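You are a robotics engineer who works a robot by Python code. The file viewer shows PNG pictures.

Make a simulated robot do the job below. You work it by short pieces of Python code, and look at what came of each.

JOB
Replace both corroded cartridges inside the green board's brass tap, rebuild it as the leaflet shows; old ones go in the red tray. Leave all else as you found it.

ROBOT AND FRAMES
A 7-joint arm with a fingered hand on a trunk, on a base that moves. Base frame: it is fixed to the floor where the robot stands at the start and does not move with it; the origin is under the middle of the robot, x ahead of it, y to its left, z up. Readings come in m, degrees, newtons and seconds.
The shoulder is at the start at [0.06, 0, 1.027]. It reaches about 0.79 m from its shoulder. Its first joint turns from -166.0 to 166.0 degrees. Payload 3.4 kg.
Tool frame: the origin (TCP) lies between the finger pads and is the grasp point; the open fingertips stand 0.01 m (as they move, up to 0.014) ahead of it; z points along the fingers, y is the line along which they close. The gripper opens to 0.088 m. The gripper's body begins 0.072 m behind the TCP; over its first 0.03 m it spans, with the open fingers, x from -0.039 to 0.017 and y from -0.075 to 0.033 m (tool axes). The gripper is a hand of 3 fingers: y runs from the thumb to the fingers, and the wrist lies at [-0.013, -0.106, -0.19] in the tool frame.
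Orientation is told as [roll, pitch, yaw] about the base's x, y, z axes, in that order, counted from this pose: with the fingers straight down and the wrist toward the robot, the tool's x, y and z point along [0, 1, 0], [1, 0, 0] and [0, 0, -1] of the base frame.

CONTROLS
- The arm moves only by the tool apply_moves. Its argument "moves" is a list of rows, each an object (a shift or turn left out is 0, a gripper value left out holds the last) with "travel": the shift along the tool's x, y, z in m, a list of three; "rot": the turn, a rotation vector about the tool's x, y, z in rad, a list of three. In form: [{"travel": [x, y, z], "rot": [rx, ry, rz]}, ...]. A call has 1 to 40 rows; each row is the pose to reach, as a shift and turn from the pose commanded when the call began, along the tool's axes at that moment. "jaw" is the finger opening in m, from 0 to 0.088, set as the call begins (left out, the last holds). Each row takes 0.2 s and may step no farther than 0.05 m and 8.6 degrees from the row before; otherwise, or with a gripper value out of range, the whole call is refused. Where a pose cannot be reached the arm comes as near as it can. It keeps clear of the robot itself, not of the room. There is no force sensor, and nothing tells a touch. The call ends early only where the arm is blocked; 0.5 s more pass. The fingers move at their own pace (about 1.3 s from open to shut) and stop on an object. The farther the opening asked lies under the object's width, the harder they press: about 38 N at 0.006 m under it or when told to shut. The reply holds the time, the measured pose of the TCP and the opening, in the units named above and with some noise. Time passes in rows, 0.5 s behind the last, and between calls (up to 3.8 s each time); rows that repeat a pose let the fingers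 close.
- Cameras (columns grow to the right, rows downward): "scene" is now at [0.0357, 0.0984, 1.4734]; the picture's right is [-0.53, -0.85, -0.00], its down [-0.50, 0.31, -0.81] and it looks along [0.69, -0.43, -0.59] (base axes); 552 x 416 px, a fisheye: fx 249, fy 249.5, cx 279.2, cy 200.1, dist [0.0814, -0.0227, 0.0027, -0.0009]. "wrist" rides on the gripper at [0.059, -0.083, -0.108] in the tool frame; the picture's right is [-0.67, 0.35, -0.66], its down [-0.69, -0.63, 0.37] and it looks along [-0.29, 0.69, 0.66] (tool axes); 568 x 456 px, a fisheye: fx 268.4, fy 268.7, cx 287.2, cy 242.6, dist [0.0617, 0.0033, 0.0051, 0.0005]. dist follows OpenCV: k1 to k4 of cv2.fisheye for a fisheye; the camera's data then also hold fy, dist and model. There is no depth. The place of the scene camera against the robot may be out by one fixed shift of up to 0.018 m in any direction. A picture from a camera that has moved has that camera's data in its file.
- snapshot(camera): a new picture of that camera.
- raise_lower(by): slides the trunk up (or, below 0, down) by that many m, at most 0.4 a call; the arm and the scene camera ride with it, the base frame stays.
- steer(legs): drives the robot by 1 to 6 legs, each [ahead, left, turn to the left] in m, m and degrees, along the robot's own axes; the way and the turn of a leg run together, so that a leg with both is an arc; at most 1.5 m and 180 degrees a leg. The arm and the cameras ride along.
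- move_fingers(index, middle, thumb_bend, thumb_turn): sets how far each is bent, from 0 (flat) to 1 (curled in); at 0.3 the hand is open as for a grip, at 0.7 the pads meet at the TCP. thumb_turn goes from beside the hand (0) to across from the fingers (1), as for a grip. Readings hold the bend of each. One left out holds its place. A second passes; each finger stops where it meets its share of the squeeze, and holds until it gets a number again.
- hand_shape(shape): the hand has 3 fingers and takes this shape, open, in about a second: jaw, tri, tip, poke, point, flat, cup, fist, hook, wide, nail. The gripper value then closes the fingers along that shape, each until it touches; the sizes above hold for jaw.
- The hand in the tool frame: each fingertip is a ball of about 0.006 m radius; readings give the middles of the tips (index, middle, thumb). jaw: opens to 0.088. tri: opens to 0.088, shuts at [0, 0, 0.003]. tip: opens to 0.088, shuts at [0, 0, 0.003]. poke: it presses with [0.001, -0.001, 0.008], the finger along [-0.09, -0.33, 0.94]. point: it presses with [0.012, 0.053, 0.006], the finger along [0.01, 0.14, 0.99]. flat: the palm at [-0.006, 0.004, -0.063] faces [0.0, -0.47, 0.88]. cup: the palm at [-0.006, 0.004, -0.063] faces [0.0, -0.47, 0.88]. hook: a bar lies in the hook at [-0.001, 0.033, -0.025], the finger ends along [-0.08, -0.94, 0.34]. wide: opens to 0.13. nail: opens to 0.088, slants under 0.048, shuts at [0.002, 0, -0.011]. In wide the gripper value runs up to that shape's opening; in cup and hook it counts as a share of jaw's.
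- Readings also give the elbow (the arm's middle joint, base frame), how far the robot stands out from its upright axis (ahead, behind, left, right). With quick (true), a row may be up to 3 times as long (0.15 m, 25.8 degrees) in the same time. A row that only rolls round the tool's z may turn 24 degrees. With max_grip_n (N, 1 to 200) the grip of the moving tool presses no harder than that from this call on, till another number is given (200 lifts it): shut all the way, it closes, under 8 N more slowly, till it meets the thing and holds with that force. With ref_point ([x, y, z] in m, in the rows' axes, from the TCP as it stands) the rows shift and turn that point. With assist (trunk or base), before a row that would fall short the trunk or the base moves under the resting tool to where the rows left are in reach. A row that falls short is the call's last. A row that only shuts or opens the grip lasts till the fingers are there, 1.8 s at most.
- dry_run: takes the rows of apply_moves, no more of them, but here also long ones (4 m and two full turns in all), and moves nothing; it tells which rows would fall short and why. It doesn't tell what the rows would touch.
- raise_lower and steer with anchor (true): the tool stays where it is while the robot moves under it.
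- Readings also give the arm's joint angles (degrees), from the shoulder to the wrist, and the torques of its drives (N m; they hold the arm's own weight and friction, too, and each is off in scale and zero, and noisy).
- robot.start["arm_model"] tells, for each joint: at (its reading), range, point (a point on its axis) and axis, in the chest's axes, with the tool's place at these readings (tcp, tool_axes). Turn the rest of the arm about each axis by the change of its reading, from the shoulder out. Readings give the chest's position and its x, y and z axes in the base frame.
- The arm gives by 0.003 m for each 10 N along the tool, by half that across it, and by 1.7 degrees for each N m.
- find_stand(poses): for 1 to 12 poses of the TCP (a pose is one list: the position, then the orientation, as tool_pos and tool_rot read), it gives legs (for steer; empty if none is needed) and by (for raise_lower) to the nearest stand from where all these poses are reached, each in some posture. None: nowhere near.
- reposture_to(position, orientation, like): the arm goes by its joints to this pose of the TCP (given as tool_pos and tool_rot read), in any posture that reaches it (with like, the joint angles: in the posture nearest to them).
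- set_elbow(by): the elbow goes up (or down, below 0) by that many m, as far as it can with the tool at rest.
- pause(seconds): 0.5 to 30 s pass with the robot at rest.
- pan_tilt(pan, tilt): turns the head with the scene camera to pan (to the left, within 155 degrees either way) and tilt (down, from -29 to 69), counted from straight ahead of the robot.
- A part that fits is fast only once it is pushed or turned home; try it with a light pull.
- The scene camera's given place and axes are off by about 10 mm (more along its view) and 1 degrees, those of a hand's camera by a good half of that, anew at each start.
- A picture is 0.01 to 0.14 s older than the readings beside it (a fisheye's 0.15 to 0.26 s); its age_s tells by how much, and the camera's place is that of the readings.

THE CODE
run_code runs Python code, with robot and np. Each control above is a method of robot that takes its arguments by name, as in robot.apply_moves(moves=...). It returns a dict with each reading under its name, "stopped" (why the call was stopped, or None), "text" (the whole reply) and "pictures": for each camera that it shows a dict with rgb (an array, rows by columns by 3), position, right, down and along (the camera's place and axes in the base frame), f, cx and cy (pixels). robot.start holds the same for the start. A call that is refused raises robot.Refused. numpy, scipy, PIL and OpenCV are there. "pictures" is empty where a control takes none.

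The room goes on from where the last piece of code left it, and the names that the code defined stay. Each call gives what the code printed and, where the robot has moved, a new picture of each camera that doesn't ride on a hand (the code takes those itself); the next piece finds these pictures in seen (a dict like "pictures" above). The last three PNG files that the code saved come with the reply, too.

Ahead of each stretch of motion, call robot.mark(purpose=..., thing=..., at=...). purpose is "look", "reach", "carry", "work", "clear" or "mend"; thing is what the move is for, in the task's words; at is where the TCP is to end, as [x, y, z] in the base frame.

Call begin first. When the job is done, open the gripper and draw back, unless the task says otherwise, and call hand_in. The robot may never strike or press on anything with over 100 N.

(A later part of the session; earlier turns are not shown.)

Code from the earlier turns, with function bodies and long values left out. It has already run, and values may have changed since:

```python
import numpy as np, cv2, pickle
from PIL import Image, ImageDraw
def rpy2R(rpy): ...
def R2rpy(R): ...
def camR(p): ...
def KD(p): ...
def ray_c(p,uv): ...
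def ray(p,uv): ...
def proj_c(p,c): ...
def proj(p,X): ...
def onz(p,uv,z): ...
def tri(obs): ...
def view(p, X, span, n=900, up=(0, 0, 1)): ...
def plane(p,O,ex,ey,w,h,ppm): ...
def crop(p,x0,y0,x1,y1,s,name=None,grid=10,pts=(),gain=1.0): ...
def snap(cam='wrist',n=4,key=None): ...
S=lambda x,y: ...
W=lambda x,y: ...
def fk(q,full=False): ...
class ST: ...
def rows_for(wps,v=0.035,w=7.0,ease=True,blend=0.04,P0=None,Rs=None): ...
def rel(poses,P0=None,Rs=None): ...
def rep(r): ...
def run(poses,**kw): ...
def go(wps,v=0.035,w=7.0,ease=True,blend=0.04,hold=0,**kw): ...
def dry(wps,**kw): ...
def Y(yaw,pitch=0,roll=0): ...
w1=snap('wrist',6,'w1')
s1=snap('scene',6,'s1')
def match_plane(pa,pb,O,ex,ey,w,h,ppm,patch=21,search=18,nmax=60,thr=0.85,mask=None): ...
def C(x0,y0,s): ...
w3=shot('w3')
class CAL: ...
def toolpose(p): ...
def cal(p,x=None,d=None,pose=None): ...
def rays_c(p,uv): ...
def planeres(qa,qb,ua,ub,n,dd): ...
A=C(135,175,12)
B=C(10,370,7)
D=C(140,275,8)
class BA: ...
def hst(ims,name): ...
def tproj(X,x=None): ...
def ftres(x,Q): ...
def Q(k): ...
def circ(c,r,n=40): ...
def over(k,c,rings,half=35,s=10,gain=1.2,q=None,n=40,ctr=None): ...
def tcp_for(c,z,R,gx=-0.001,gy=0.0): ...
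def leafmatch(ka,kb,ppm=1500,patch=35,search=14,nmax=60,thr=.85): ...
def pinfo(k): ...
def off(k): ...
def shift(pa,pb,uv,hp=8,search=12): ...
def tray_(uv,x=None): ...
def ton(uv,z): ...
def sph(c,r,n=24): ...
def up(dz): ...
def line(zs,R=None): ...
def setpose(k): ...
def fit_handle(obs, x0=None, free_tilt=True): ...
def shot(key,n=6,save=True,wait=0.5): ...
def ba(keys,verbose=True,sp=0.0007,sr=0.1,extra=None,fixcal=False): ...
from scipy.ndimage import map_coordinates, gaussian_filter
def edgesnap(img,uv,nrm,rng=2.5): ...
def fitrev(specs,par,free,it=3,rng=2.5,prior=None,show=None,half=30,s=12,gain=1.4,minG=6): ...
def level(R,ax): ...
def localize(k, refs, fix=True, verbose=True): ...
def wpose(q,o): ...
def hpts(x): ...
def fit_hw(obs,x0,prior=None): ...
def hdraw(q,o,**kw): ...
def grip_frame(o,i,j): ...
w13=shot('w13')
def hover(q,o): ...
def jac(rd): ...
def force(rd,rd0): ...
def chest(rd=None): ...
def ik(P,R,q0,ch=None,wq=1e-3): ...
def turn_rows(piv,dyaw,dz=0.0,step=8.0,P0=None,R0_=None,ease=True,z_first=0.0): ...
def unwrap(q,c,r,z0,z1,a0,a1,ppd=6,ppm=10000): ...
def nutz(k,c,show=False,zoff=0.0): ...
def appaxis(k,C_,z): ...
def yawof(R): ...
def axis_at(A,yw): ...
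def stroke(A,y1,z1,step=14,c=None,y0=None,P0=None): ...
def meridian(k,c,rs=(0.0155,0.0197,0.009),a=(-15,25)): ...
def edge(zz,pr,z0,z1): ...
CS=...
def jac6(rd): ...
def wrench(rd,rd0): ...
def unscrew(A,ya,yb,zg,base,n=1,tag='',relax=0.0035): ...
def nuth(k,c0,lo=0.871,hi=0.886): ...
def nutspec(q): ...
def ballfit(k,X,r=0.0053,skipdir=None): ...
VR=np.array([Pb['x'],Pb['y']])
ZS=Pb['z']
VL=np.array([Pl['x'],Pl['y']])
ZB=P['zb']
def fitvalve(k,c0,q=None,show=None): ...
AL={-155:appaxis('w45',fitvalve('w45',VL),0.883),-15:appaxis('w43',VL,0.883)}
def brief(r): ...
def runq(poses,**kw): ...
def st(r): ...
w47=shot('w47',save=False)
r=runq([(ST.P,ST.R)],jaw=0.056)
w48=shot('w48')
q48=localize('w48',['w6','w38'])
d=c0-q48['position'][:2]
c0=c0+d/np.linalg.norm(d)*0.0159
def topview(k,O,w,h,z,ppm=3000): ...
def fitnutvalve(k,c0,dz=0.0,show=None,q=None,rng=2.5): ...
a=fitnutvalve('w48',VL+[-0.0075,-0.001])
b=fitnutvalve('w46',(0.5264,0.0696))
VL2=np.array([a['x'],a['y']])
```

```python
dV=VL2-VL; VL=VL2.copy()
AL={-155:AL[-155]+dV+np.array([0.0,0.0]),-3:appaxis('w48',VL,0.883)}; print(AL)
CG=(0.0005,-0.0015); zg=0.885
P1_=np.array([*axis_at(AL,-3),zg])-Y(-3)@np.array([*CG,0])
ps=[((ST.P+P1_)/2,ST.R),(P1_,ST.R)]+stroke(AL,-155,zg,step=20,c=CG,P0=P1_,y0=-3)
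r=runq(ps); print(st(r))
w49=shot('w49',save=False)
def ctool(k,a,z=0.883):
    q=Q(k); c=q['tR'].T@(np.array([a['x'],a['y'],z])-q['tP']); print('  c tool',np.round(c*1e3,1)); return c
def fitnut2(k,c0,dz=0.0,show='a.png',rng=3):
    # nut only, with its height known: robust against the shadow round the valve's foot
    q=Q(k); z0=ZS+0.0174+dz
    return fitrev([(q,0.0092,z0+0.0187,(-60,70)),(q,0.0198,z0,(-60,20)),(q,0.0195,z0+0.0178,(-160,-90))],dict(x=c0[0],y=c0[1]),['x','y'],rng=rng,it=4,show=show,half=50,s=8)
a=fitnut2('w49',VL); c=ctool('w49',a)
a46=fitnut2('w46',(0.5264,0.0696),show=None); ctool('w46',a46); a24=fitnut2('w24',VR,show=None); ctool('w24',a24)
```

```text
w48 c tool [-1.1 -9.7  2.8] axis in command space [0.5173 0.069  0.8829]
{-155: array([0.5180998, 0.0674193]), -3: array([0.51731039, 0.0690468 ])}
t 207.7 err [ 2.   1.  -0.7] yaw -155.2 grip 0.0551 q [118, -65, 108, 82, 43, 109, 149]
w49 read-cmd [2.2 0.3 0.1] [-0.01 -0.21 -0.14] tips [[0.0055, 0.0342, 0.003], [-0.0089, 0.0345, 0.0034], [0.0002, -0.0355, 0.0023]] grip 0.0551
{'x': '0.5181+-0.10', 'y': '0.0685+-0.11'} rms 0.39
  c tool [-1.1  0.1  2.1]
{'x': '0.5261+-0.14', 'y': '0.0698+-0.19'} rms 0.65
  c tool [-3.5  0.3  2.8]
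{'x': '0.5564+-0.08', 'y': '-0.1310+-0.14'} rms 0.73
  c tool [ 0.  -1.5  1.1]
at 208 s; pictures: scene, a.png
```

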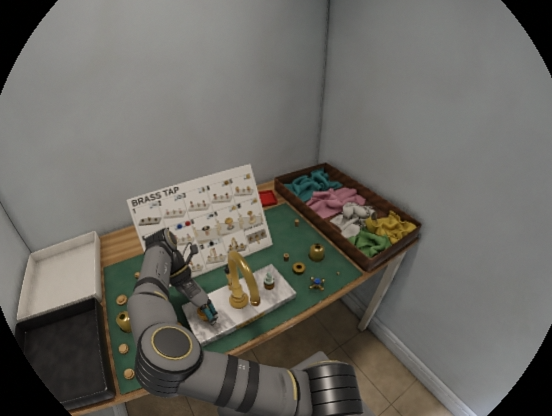

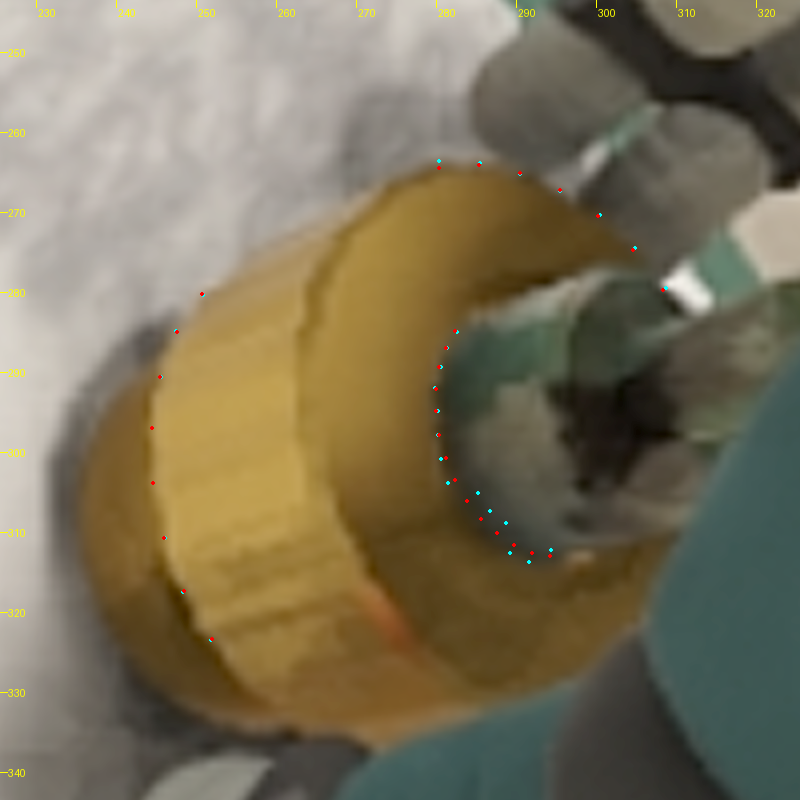

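```python
AL[-155]=(ST.P+ST.R@c)[:2]
G=np.array([*axis_at(AL,-155),zg])-ST.R@np.array([*CG,0])
robot.mark(purpose='work',thing='left nut',at=[float(v) for v in G+[0,0,0.008]])
r=runq([(G,ST.R),(G,ST.R)],jaw=0.018,max_grip_n=26)
r=robot.pause(seconds=1.0); brief(r); print(st(r),r['fingertips'],r['joint torques']); rA=r
r=runq(stroke(AL,-125,zg,step=5)); print(st(r),r['fingertips'],r['joint torques'])
w50=shot('w50',save=False)
a=fitnut2('w50',VL); c=ctool('w50',a)
```

```text
t 210.1 err [ 2.2  2.1 -1.3] yaw -155.3 grip 0.0283 q [118, -65, 108, 83, 43, 109, 149] [[0.0057, 0.0218, 0.0034], [-0.0092, 0.02, 0.0029], [0.0002, -0.0237, 0.0029]] [0.37, 9.59, -4.66, -1.26, -0.81, 0.83, 0.02]
t 212.1 err [ 3.6  0.1 -0.6] yaw -125.9 grip 0.0283 q [109, -63, 107, 88, 32, 98, 127] [[0.0033, 0.021, 0.0028], [-0.0092, 0.02, 0.0029], [0.0065, -0.023, 0.0021]] [-1.34, 9.86, -4.37, -3.21, -0.11, 0.76, -0.4]
w50 read-cmd [ 4.4 -1.4 -0.8] [-0.19 -0.31 -0.99] tips [[0.0033, 0.021, 0.0028], [-0.0098, 0.0214, 0.0035], [0.0047, -0.0229, 0.0018]] grip 0.0283
{'x': '0.5194+-0.09', 'y': '0.0687+-0.13'} rms 0.65
  c tool [-1.6 -2.2  1.2]
at 213 s; pictures: scene, a.png
```

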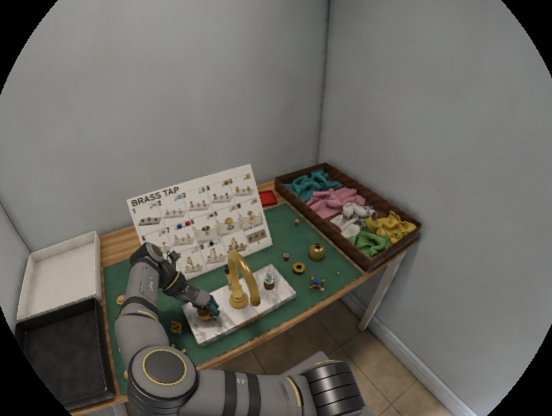

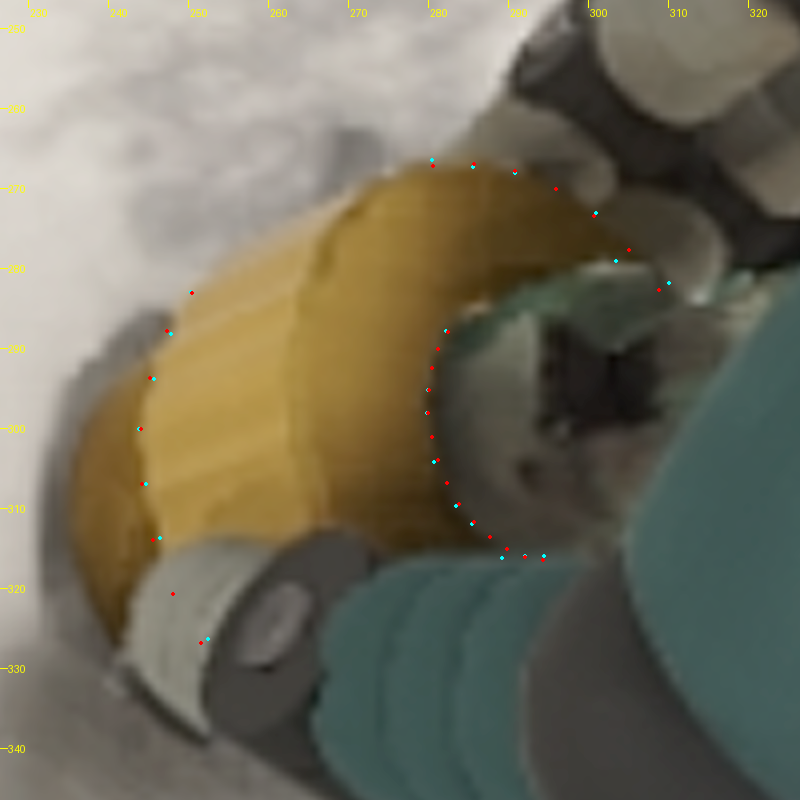

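```python
print(w50['rd']['joint torques'],w50['rd']['tool_rot'],w49['rd']['joint torques'])
print(wrench(w50['rd'],w49['rd']),wrench(w50['rd0'],w49['rd']))
o=[]
for k,c_ in (('w46',(a46['x'],a46['y'])),('w49',(0.5181,0.0685)),('w50',(a['x'],a['y']))):
    u=unwrap(Q(k),c_,0.0198,0.870,0.895,-85,60,ppd=8,ppm=8000).astype(float).mean(2)
    u=u-gaussian_filter(u,(1,30)); o.append(np.clip(u*9+128,0,255).astype(np.uint8))
Image.fromarray(np.vstack(o)).save('a.png')
```

```text
[-1.78, 9.71, -3.58, -2.86, 0.09, 1.32, -0.49] [0.4, 0.0, -125.9] [-0.02, 10.34, -4.88, -2.2, -0.3, 0.33, -0.02]
[ 4.99 -2.17 -0.55  0.   -0.03 -0.39] [ 2.27 -1.85 -1.25  0.02 -0.01 -0.38]
at 213 s; pictures: a.png
```

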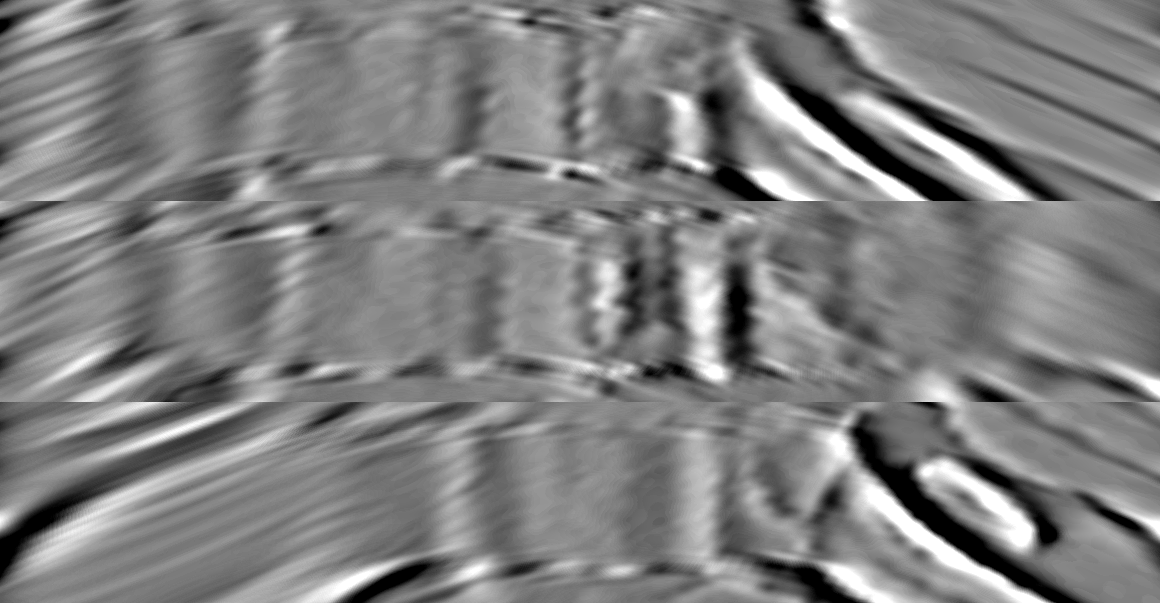

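```python
P0=ST.P+ST.R@np.array([-0.002,0,0])
r=runq([(ST.P+ST.R@np.array([-0.001,0,0]),ST.R),(P0,ST.R),(P0,ST.R)],jaw=0.014,max_grip_n=45); print(st(r),r['fingertips'],r['joint torques'],wrench(r,w49['rd']))
for i in range(3):
    r=runq(stroke(AL,yawof(ST.R)+6,zg,step=3)); print(st(r),r['fingertips'],r['joint torques'],wrench(r,w49['rd']))
    if r['fingertips'][2][0]>0.009 or r['joint torques'][6]>-0.25: break
```

```text
t 213.9 err [ 6.5 -3.2  0.4] yaw -125.2 grip 0.0248 q [108, -63, 107, 88, 32, 98, 126] [[0.0069, 0.0179, 0.0028], [-0.0075, 0.0206, 0.0037], [-0.0014, -0.0236, 0.0018]] [-3.96, 10.81, -2.17, -1.83, 1.02, 2.74, -0.35] [ 1.109e+01 -6.220e+00 -1.340e+00  1.000e-02  1.000e-02  1.000e-02]
t 215.0 err [ 6.2 -1.9 -1.1] yaw -119.3 grip 0.0248 q [106, -63, 106, 90, 30, 94, 122] [[0.008, 0.0176, 0.0027], [-0.0077, 0.0225, 0.0034], [-0.0032, -0.0238, 0.0016]] [-4.27, 10.21, -1.32, -1.43, 0.96, 3.46, -0.56] [ 1.489e+01 -5.260e+00 -8.100e-01  1.000e-02 -0.000e+00 -1.400e-01]
t 216.2 err [ 6.5 -1.  -1. ] yaw -113.3 grip 0.0248 q [104, -62, 106, 92, 28, 91, 118] [[0.008, 0.0176, 0.0027], [-0.0078, 0.021, 0.0039], [-0.0006, -0.0244, 0.0017]] [-3.15, 9.59, -1.93, -0.66, 0.62, 2.59, -0.45] [11.55 -2.79  1.18  0.02  0.03 -0.15]
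t 217.4 err [ 7.   0.3 -0.7] yaw -107.1 grip 0.0252 q [102, -60, 107, 94, 25, 87, 115] [[0.008, 0.0176, 0.0027], [-0.0077, 0.0226, 0.0031], [-0.0053, -0.0235, 0.0021]] [-3.42, 9.36, -1.18, 0.53, 0.48, 3.55, -0.55] [16.08 -1.28  1.03  0.04  0.04 -0.17]
at 217 s; pictures: scene
```

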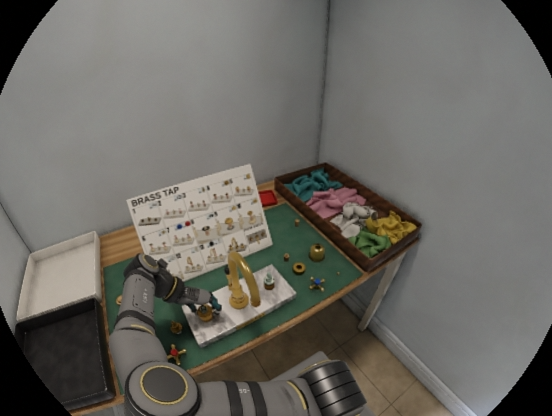

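```python
P0=ST.P+np.array([0.0042,-0.0005,0])
r=runq([((ST.P+P0)/2,ST.R),(P0,ST.R),(P0,ST.R)],jaw=0.018,max_grip_n=18); print(st(r),r['fingertips'],r['joint torques'],wrench(r,w49['rd']))
w51=shot('w51',save=False)
a=fitnut2('w51',VL); c=ctool('w51',a); print('axis cmd',ST.P+ST.R@c, axis_at(AL,yawof(ST.R)))
```

```text
t 218.5 err [ 3.4 -0.4 -1.5] yaw -107.1 grip 0.0291 q [102, -61, 107, 94, 25, 87, 114] [[0.0063, 0.019, 0.0037], [-0.0094, 0.0223, 0.0027], [-0.0021, -0.0239, 0.0027]] [-0.99, 8.9, -3.42, -2.0, 0.16, 1.3, -0.16] [ 4.56 -0.87  1.66  0.03 -0.01  0.01]
w51 read-cmd [ 3.6 -0.1 -0.4] [-0.24 -0.23 -0.13] tips [[0.0063, 0.019, 0.0037], [-0.0094, 0.0223, 0.0027], [-0.0021, -0.0239, 0.0027]] grip 0.0291
{'x': '0.5175+-0.10', 'y': '0.0691+-0.15'} rms 0.43
  c tool [-4.3 -0.8  1.6]
axis cmd [0.51384436 0.06925676 0.88342444] [0.51637456 0.06844348]
at 219 s; pictures: scene, a.png
```

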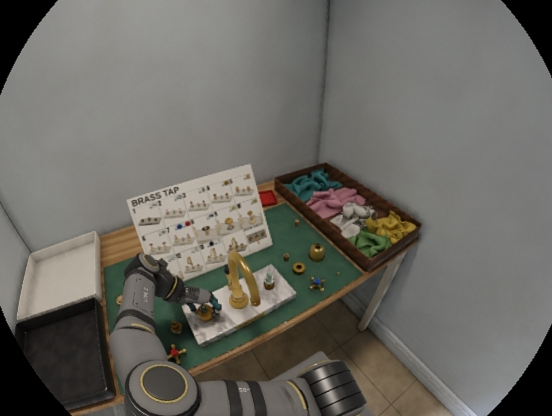

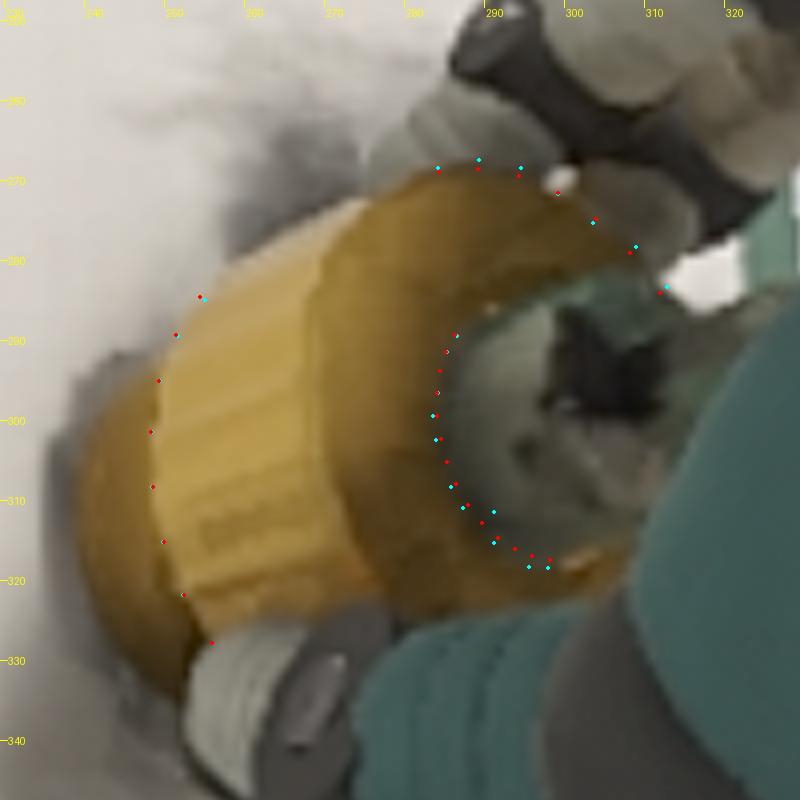

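```python
P0=ST.P+ST.R@np.array([-0.003,0.0005,0])
r=runq([(ST.P,ST.R),((ST.P+P0)/2,ST.R),(P0,ST.R)],jaw=0.05); print(st(r))
w52=shot('w52',save=False)
a=fitnut2('w52',(0.5178,0.069)); c=ctool('w52',a); print('axis cmd',ST.P+ST.R@c, axis_at(AL,yawof(ST.R)))
```

```text
t 220.9 err [ 0.9  0.8 -0.4] yaw -107.0 grip 0.0499 q [102, -60, 107, 94, 25, 87, 114]
w52 read-cmd [ 1.4  1.5 -0.2] [-0.11 -0.12 -0.04] tips [[0.0049, 0.031, 0.0029], [-0.0081, 0.0307, 0.0026], [0.0002, -0.0316, 0.0017]] grip 0.0499
{'x': '0.5167+-0.07', 'y': '0.0697+-0.13'} rms 0.44
  c tool [ 0.3 -0.6  1.8]
axis cmd [0.51521707 0.06815138 0.88316704] [0.51637456 0.06844348]
at 221 s; pictures: scene, a.png
```

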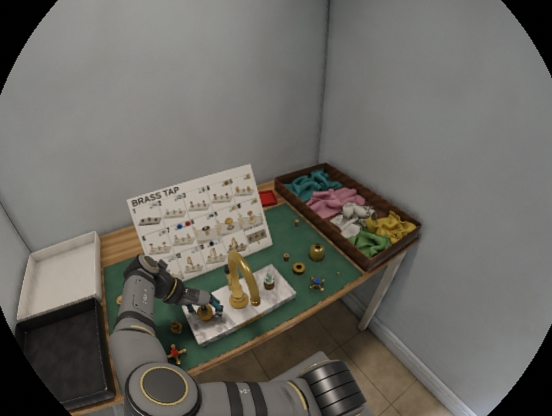

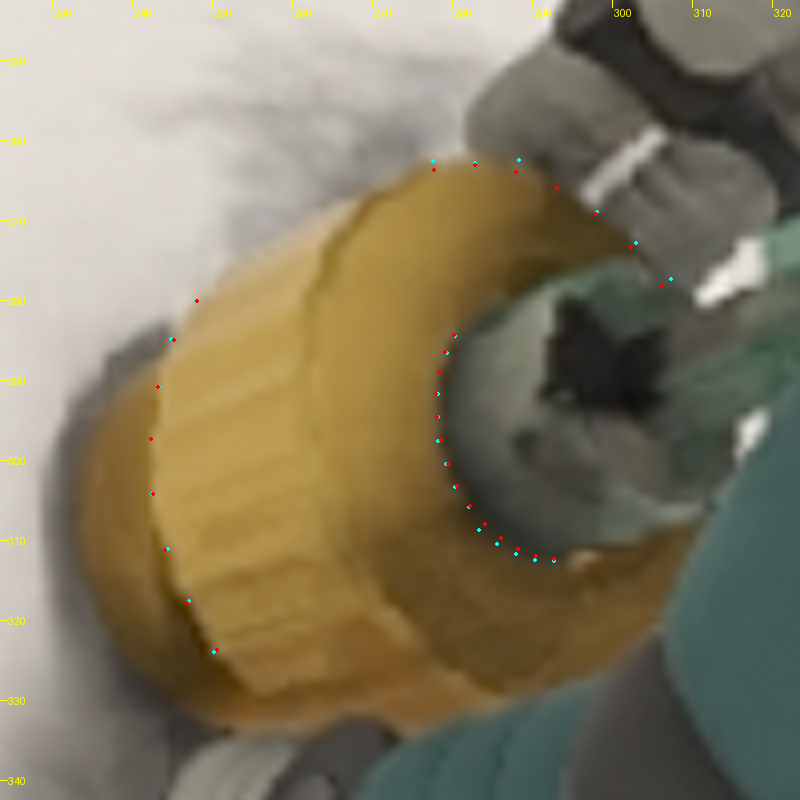

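```python
dA=np.array([-0.0011,-0.0002]); AL={k:v+dA for k,v in AL.items()}; CG=(0.0,-0.0012)
def close(w=0.018,f=18,t=3):
    r=runq([(ST.P,ST.R)],jaw=w,max_grip_n=f); return r
r=close(); print(st(r),r['fingertips'])
r=runq(stroke(AL,-3,zg+0.0005,step=13,c=CG)); print(st(r),r['fingertips'],wrench(r,w48['rd']))
r=runq([(ST.P,ST.R)],jaw=0.05)
w53=shot('w53',save=False,wait=0); w53['settled']=True; q53=localize('w53',['w6','w38'])
a=fitnutvalve('w53',(0.5175,0.069),show='a.png'); c=ctool('w53',a); print('axis cmd',ST.P+ST.R@c, axis_at(AL,yawof(ST.R)))
```

```text
t 222.8 err [ 1.2  1.  -0.6] yaw -107.0 grip 0.032 q [102, -60, 107, 94, 25, 87, 114] [[0.0052, 0.0217, 0.0024], [-0.0103, 0.021, 0.0032], [-0.0001, -0.0243, 0.0018]]
t 225.3 err [ 0.8  1.1 -0.3] yaw -2.8 grip 0.0308 q [71, -21, 93, 137, -7, 12, 46] [[0.0053, 0.0213, 0.003], [-0.0088, 0.021, 0.0035], [0.0001, -0.0248, 0.0019]] [-0.16  1.87 -4.15 -0.01  0.02 -0.11]
w53 read-cmd [2.1 1.5 0.5] [ 0.01 -0.17 -0.06] tips [[0.0054, 0.0301, 0.003], [-0.0089, 0.0315, 0.0028], [0.0005, -0.0326, 0.0022]] grip 0.0489
w53 n [48, 60] d [ 0.9 -0.8 -0.1] [-0.04  0.13 -0.04] off [3.  0.7 0.4] rms 0.09
{'x': '0.5181+-0.12', 'y': '0.0691+-0.08', 'z0': '0.8744+-0.17'} rms 0.36
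  nut up by -0.0
  c tool [-0.5 -2.3  2.9]
axis cmd [0.51510686 0.06842717 0.88263395] [0.51621039 0.0688468 ]
at 227 s; pictures: scene, a.png
```

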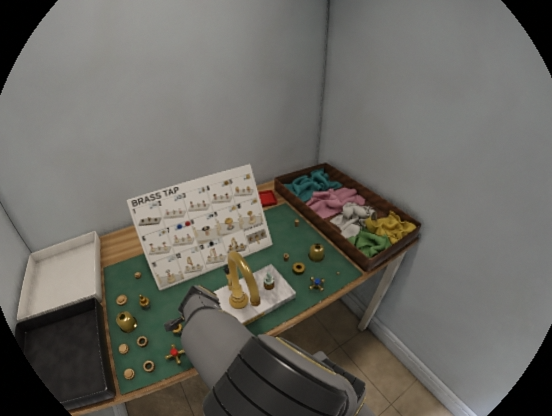

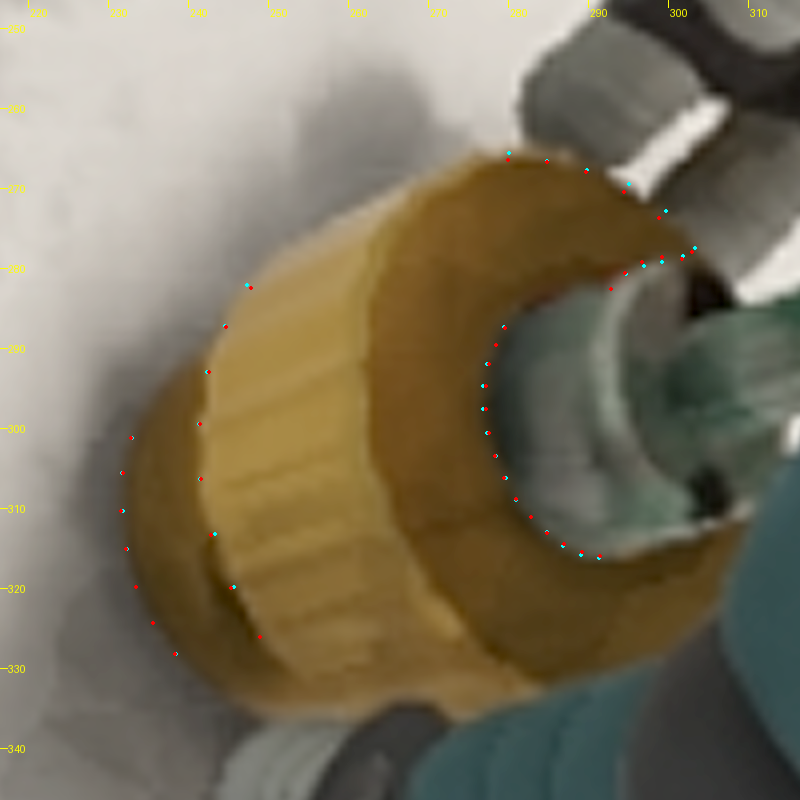

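```python
VL=np.array([0.5181,0.0691]); AL[-3]=np.array([0.5155,0.0686]); zg=0.8855; angL=140
def cycle(A,ya,yb,z0,z1,f=18,opened=False,step=15,cg=None):
    cg=CG if cg is None else cg
    if opened: ps=stroke(A,ya,z0,step=21,c=cg)
    else:
        P0=ST.P.copy(); ps=[(P0,ST.R)]+stroke(A,ya,z0,step=21,c=cg)
    r0=runq(ps,jaw=0.050)
    r1=close(f=f); t=r1['fingertips']
    if abs(t[0][1]-t[1][1])>0.004 or r1['grip_width']<0.026: print('BAD GRIP',st(r1),t); return r0,r1,None
    r2=runq(stroke(A,yb,z1,step=step,c=cg)); 
    return r0,r1,r2
for i in range(4):
    r0,r1,r2=cycle(AL,-155,-3,zg,zg+0.0009,opened=(i==0))
    if r2 is None: break
    zg+=0.00063; angL+=152
    print(i,st(r1),np.round(np.array(r1['fingertips'])[:,:2]*1e3).tolist(),'\n  ',st(r2),np.round(np.array(r2['fingertips'])[:,:2]*1e3).tolist(),wrench(r2,w53['rd']))
    if r2['grip_width']<0.025 or abs(r2['fingertips'][2][0])>0.008: break
w54=shot('w54',save=False); q54=localize('w54',['w6','w38'])
a=fitnutvalve('w54',VL,dz=(angL-140)/240*1e-3,show='a.png'); c=ctool('w54',a); print(angL)
```

```text
0 t 230.8 err [ 0.   0.5 -2.7] yaw -155.1 grip 0.0337 q [117, -65, 107, 83, 44, 109, 148] [[6.0, 22.0], [-10.0, 21.0], [0.0, -25.0]] 
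   t 234.0 err [ 0.   0.9 -0.9] yaw -3.2 grip 0.0335 q [69, -21, 91, 137, -5, 12, 44] [[5.0, 23.0], [-9.0, 23.0], [-1.0, -23.0]] [ 3.57  2.99 -6.01 -0.01  0.01 -0.02]
1 t 238.7 err [-0.4  0.3 -1.3] yaw -155.0 grip 0.0322 q [118, -63, 110, 83, 42, 108, 150] [[6.0, 20.0], [-9.0, 21.0], [-0.0, -24.0]] 
   t 241.9 err [-0.3  1.7 -0.3] yaw -3.1 grip 0.0315 q [69, -20, 92, 137, -13, 12, 51] [[6.0, 22.0], [-10.0, 22.0], [1.0, -24.0]] [ 0.66  1.7   0.84  0.03 -0.01  0.02]
2 t 246.7 err [-0.6  0.9 -1. ] yaw -155.0 grip 0.0325 q [118, -63, 109, 83, 42, 108, 149] [[6.0, 21.0], [-9.0, 21.0], [1.0, -25.0]] 
   t 249.6 err [ 0.8  1.  -1.5] yaw -2.9 grip 0.031 q [69, -20, 92, 137, -11, 12, 49] [[6.0, 22.0], [-8.0, 22.0], [2.0, -24.0]] [ 1.07  2.63 -0.66 -0.01  0.01 -0.11]
3 t 254.4 err [-0.9 -1.3 -3. ] yaw -155.0 grip 0.0313 q [118, -63, 109, 83, 42, 109, 149] [[6.0, 21.0], [-9.0, 20.0], [1.0, -25.0]] 
   t 257.3 err [ 2.   1.7 -2.6] yaw -3.3 grip 0.0307 q [69, -20, 92, 137, -12, 12, 50] [[6.0, 21.0], [-9.0, 22.0], [-0.0, -24.0]] [ 4.46  3.82 -2.07 -0.01  0.02 -0.1 ]
w54 read-cmd [ 1.4  2.2 -1.7] [ 0.05 -0.3   0.04] tips [[0.0056, 0.0206, 0.0033], [-0.0093, 0.0221, 0.0041], [-0.0003, -0.0241, 0.003]] grip 0.0313
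w54 n [48, 60] d [ 0.4 -0.   1.1] [-0.06 -0.   -0.1 ] off [ 1.7  2.2 -0.6] rms 0.11
{'x': '0.5179+-0.11', 'y': '0.0688+-0.08', 'z0': '0.8770+-0.17'} rms 0.35
  nut up by 2.5
  c tool [-1.9 -0.4  4.7]
748
at 258 s; pictures: scene, a.png
```

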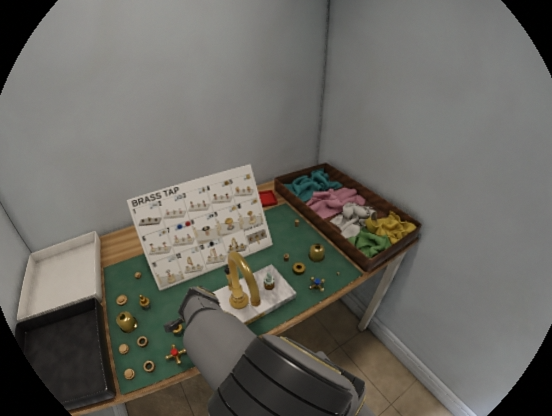

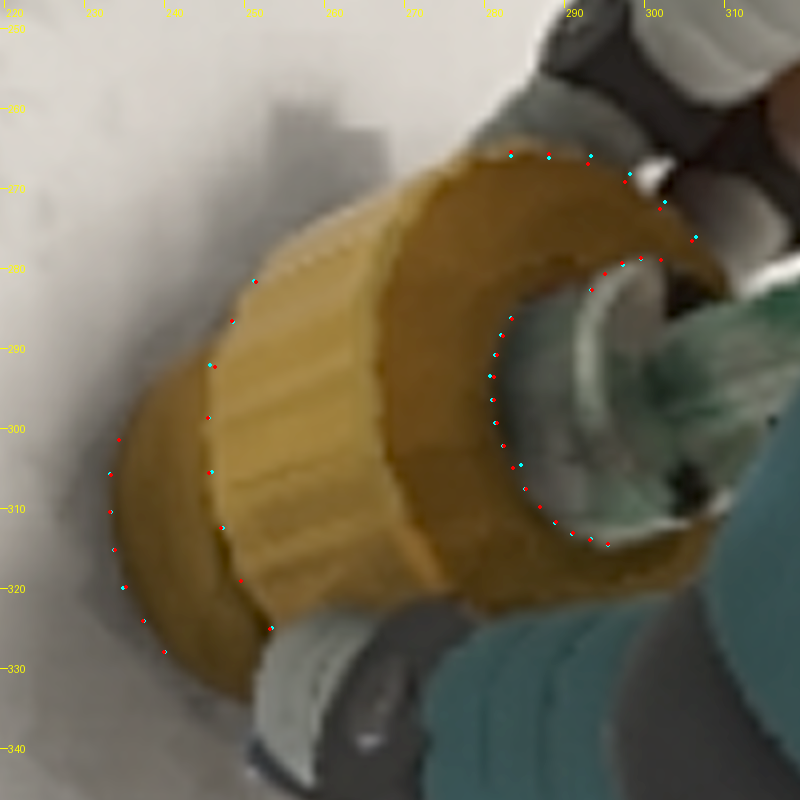

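```python
for i in range(5):
    last=(i==4)
    r0,r1,r2=cycle(AL,-155,-3,zg+0.0005,zg+(0.0045 if last else 0.0012))
    if r2 is None: break
    zg+=0.00063; angL+=152
    print(i,st(r1),np.round(np.array(r1['fingertips'])[:,:2]*1e3).tolist(),'\n  ',st(r2),np.round(np.array(r2['fingertips'])[:,:2]*1e3).tolist(),wrench(r2,w53['rd']))
    if r2['grip_width']<0.025 or abs(r2['fingertips'][2][0])>0.008: break
w55=shot('w55',save=False); q55=localize('w55',['w6','w38'])
print(wrench(w55['rd'],w53['rd']),angL)
crop(w55,215,235,335,355,7,'a.png',gain=1.4)
```

```text
0 t 262.5 err [-0.4 -0.5 -1.1] yaw -154.8 grip 0.032 q [118, -65, 108, 83, 43, 109, 148] [[5.0, 20.0], [-9.0, 22.0], [-0.0, -24.0]] 
   t 265.3 err [ 0.6  1.4 -0. ] yaw -3.2 grip 0.0306 q [68, -20, 90, 137, -11, 13, 49] [[5.0, 22.0], [-9.0, 23.0], [-0.0, -24.0]] [ 2.81  2.72 -4.68 -0.    0.02 -0.09]
1 t 269.9 err [-1.1 -0.4 -1. ] yaw -155.0 grip 0.0318 q [117, -65, 107, 83, 43, 109, 148] [[5.0, 21.0], [-9.0, 20.0], [0.0, -24.0]] 
   t 272.9 err [ 0.1  1.4 -1. ] yaw -3.2 grip 0.0308 q [68, -20, 90, 137, -10, 13, 48] [[6.0, 21.0], [-10.0, 22.0], [-1.0, -23.0]] [-0.02  2.13  2.34  0.01 -0.02 -0.09]
2 t 277.7 err [-1.  -0.8 -1.4] yaw -155.0 grip 0.0321 q [118, -64, 108, 83, 43, 110, 148] [[4.0, 21.0], [-10.0, 20.0], [1.0, -25.0]] 
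   t 280.5 err [ 0.4  2.3 -0.6] yaw -3.0 grip 0.0308 q [67, -21, 90, 137, -8, 13, 46] [[5.0, 22.0], [-9.0, 21.0], [-1.0, -24.0]] [ 4.07  3.05 -1.36 -0.01  0.02 -0.13]
3 t 285.2 err [-0.9  0.1 -2. ] yaw -154.9 grip 0.032 q [117, -66, 106, 83, 44, 110, 147] [[6.0, 21.0], [-11.0, 21.0], [-0.0, -25.0]] 
   t 288.1 err [ 1.5  1.  -0.8] yaw -3.2 grip 0.031 q [67, -21, 89, 137, -6, 13, 44] [[6.0, 22.0], [-10.0, 21.0], [0.0, -24.0]] [ 2.88  1.76 -1.24 -0.01  0.02 -0.11]
4 t 292.9 err [-2.4 -0.  -5.3] yaw -154.8 grip 0.0305 q [118, -63, 109, 83, 41, 108, 149] [[6.0, 21.0], [-10.0, 20.0], [0.0, -24.0]] 
   t 295.9 err [ 0.7  0.6 -0.2] yaw -3.1 grip 0.0302 q [65, -19, 87, 137, -13, 14, 51] [[6.0, 22.0], [-11.0, 21.0], [-1.0, -25.0]] [ 2.39  0.45 -3.22  0.01  0.01 -0.05]
w55 read-cmd [ 0.7 -0.1 -0.6] [-0.13 -0.07 -0.24] tips [[0.006, 0.0222, 0.0035], [-0.0106, 0.0214, 0.003], [-0.0009, -0.0249, 0.0013]] grip 0.0302
w55 n [48, 60] d [ 0.3  0.3 -0.1] [ 0.05  0.05 -0.02] off [ 1.   0.3 -0.7] rms 0.12
[ 0.72  0.2  -1.38  0.02  0.01  0.02] 1508
at 297 s; pictures: scene, a.png
```

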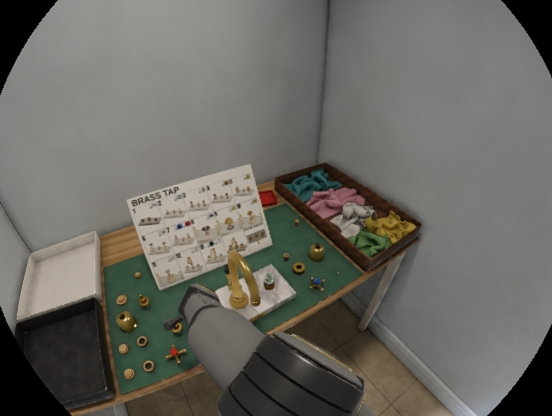

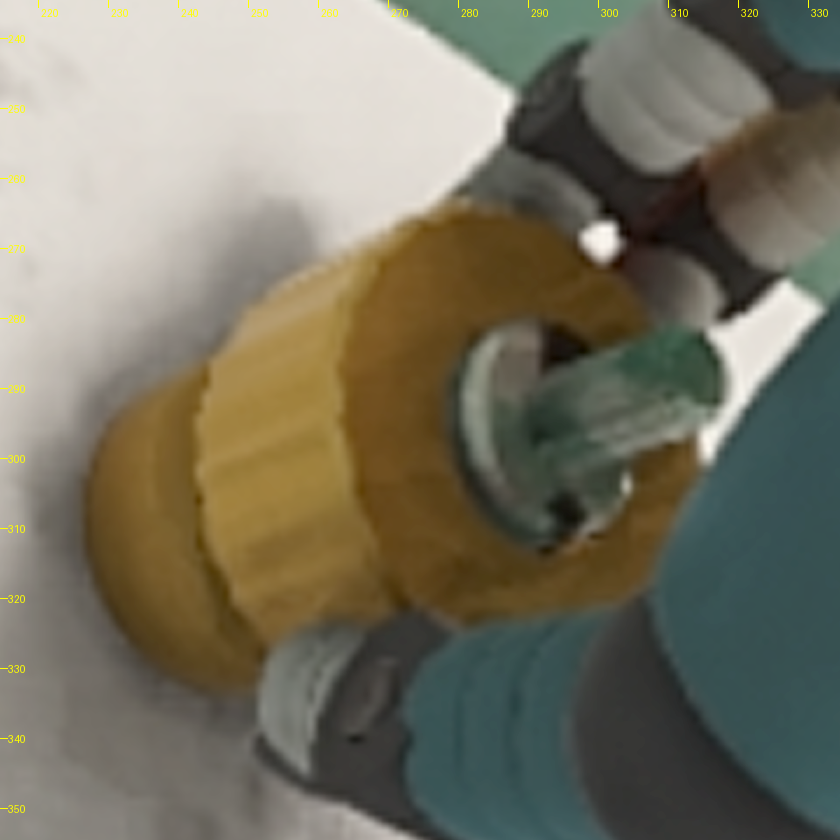

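```python
NUT_L=np.array([0.593,0.186]); R=Y(0); OFF=np.array([0.0015,0.001,-0.0003])
T=tcp_for(NUT_L,ZB+0.010,R,gx=-0.001,gy=-0.0015)-OFF
robot.mark(purpose='carry',thing='left nut',at=[float(v) for v in T])
r=runq(line([0.002,0.005])); F=wrench(r,w53['rd']); print(st(r),F)
assert (np.array(r['tool_pos'])-ST.P)[2]>-0.003
ps=line([0.006,0.016,0.030])
ps+=rows_for([(ST.P+[0,0,0.042],ST.R),(np.array([0.575,0.15,0.935]),R),(T+[0,0,0.06],R),(T+[0,0,0.007],R)],v=0.025,P0=ps[-1][0],Rs=ST.R,blend=0.02)
r=run(ps)
w56=shot('w56'); q56=localize('w56',['w42','w38'])
c0=q56['tP']+q56['tR']@np.array([-0.001,-0.0015,0.0])
Pn=fitrev(nutspec(q56),dict(x=c0[0],y=c0[1],z0=c0[2]+0.008),['x','y','z0','tx','ty'],show='a.png',half=50,s=8,rng=3.5,it=4,prior={'tx':(0,0.1),'ty':(0,0.1)})
print('tool',q56['tP'],'bottom',Pn['z0']-0.0185)
```

```text
t 297.5 err [-0.3 -1.  -1.2] yaw -3.2 grip 0.0304 q [63, -19, 85, 137, -13, 15, 50] [ 3.13  0.54 -5.43  0.01  0.01 -0.01]
t 300.8 stop None pos [0.5945, 0.1875, 0.8449] rot [-0.1, -0.3, -0.1] err mm [ 1.5  1.5 -1.9] deg [-0.1 -0.3 -0.1] grip 0.0297
   q [108.2, -40.0, 133.3, 105.9, 4.2, 17.0, 44.1] tq [-0.13, 8.92, -3.19, -3.98, -0.04, -0.47, 0.04] trunk 1.0272
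w56 read-cmd [ 0.6  1.1 -1.3] [-0.11 -0.26 -0.06] tips [[0.0049, 0.0219, 0.003], [-0.0095, 0.0204, 0.0028], [-0.0004, -0.0239, 0.0033]] grip 0.0297
w56 n [32, 25] d [ 1.  -0.7  0.6] [ 0.03  0.03 -0.01] off [ 1.6  0.4 -0.7] rms 0.1
{'x': '0.5937+-0.45', 'y': '0.1863+-0.37', 'z0': '0.8535+-0.63', 'tx': '-0.0064+-11.60', 'ty': '0.0028+-13.06'} rms 0.53
tool [0.59461067 0.18639284 0.84604497] bottom 0.8350075068701465
at 301 s; pictures: scene, w.png, a.png
```

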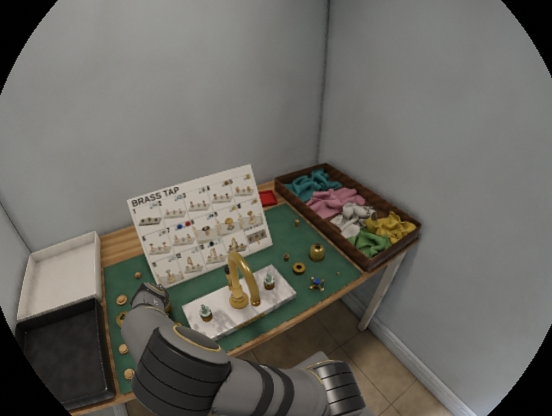

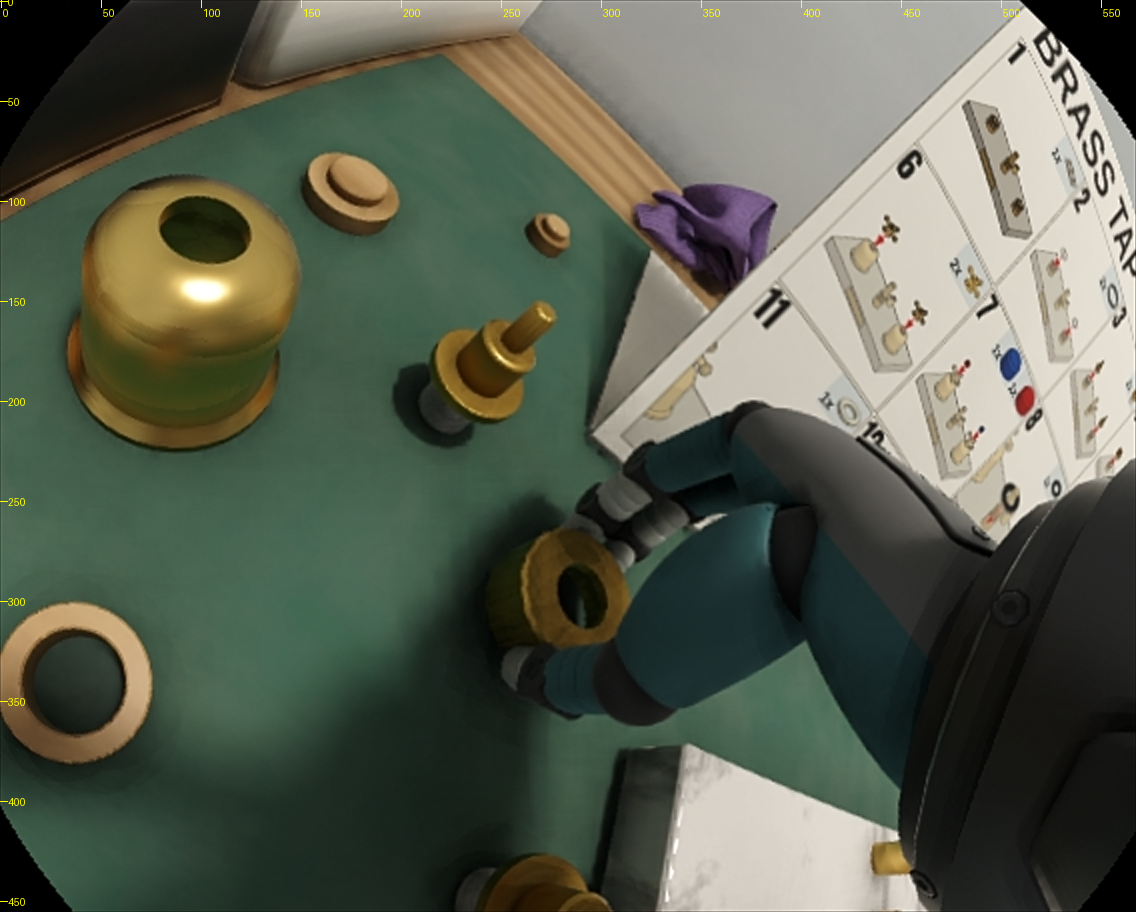

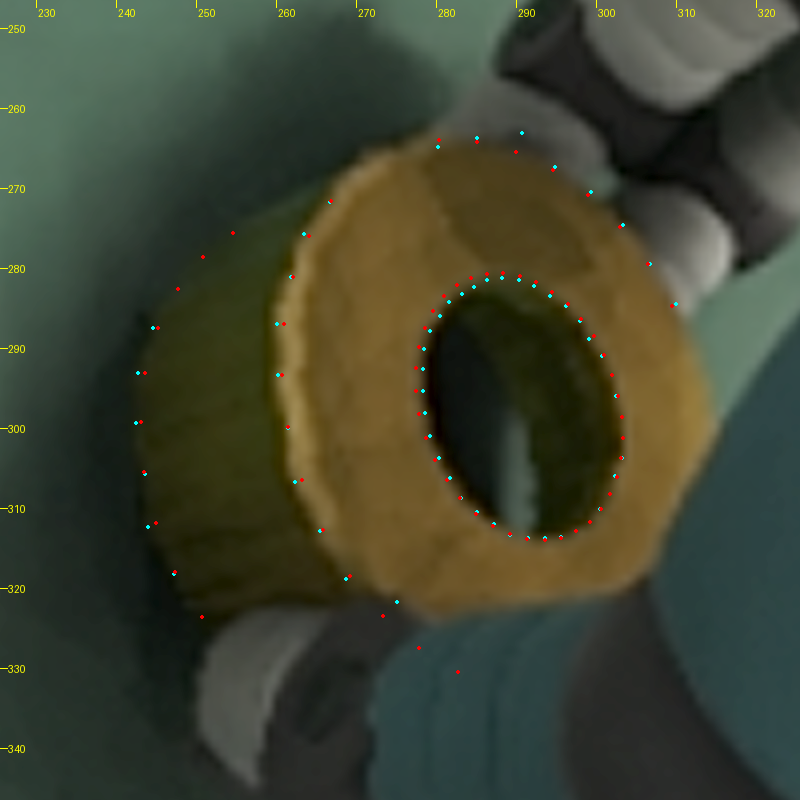

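```python
r=run(line([-0.0025,-0.005,-0.0068])); print(wrench(r,w56['rd']))
NL_rest=(ST.P.copy(),ST.R.copy())
hst([crop(w13,355,65,445,135,9,gain=1.3),crop(w3,360,345,420,425,8,gain=1.3)],'a.png')
hst([crop(w1,275,155,345,225,9,gain=1.3),crop(s1,245,175,290,215,14,gain=1.3)],'b.png')
```

```text
t 302.2 stop None pos [0.5945, 0.1871, 0.8401] rot [-0.1, -0.3, 0.0] err mm [1.5 1.1 0.1] deg [-0.1 -0.3 -0. ] grip 0.0297
   q [108.7, -40.9, 133.9, 105.8, 4.6, 16.2, 44.1] tq [0.32, 8.89, -3.12, -4.34, -0.04, -0.46, 0.02] trunk 1.0272
[-1.38 -0.58  1.87  0.   -0.01  0.01]
at 302 s; pictures: scene, a.png, b.png
```

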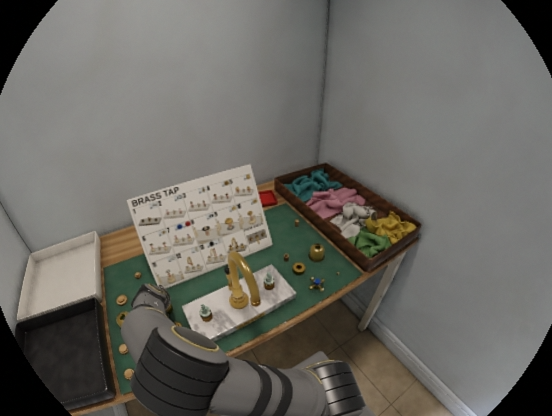

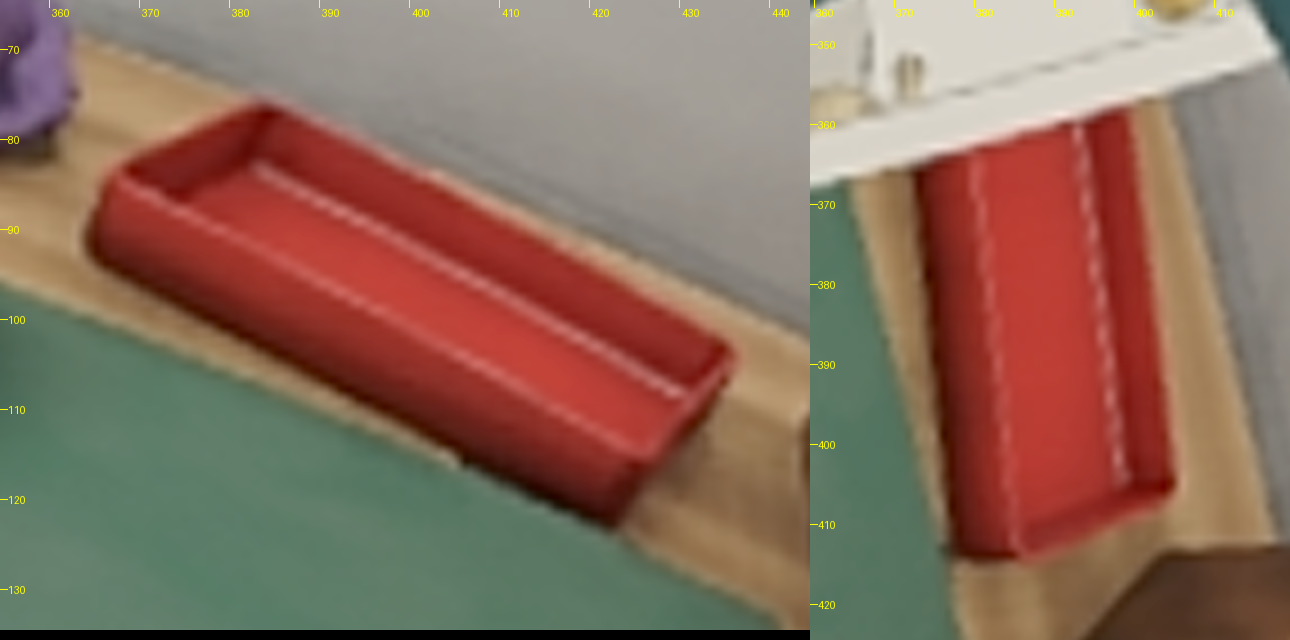

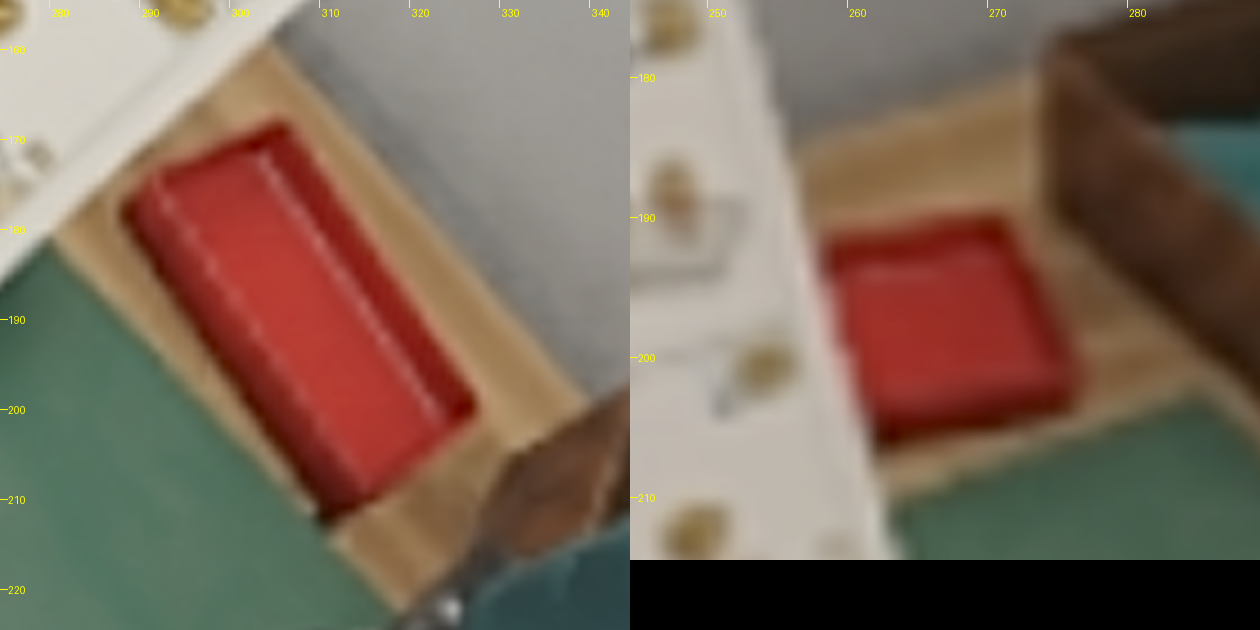

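```python
q1=localize('w1',['w2','w3']); q3=Q('w3'); q13=Q('w13')
A=C(355,65,9); B=C(360-810/8,345,8); D=C(275,155,9)
TRAY={}
for n,o in {'FL':[(q13,A(118,172)),(q1,D(150,170))],'BL':[(q13,A(266,101)),(q1,D(283,116))],'BR':[(q13,A(735,349)),(q1,D(480,408)),(q3,B(1178,492))],'FR':[(q13,A(642,459)),(q1,D(372,498)),(q3,B(1025,565))],'FRb':[(q13,A(612,532)),(q1,D(325,527)),(q3,B(952,560))]}.items():
    X,e=tri(o); TRAY[n]=X; print(n,np.round(X,4),e)
nn,dd=BA.leaf
def onleaf(q,uv):
    d=ray(q,uv); o=q['position']; return o+d*(dd-o@nn)/(d@nn)
print('leaf TR',onleaf(Q('w9'),(551.5,206.5)),onleaf(Q('w22'),W(1120,246)),'BR',onleaf(Q('w22'),W(671,391)),onleaf(q13,W(613,287)),'stand foot',onz(q13,W(688,185),ZB))
print('box corner',tri([(q13,W(921,176)),(q1,W(695,396)),(q3,W(826,829))]))
print('wall foot',onz(q13,A(800,345),0.822),onz(q13,A(400,170),0.822))
print('peg2',onz(q13,W(830,338),ZB))
```

```text
Traceback (most recent call last):
  File "code96", line 2, in <module>
    q1=localize('w1',['w2','w3']); q3=Q('w3'); q13=Q('w13')
  File "code32", line 17, in localize
    if verbose: print(k,'n',[len(x[1]) for x in res],'d',np.round(s.x[:3]*1e3,1),np.round(np.degrees(s.x[3:]),2),'off',np.round(off(k)*1e3,1),'rms',round(float(np.sqrt(np.mean(s.fun**2))*.5),2))
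                                                                                                                                ~~~^^^
  File "code20", line 3, in off
    q=Q(k); return q['tP']-PICS[k]['P']
                           ~~~~~~~^^^^^
KeyError: 'P'
at 302 s; pictures: none, as the robot has not moved
```

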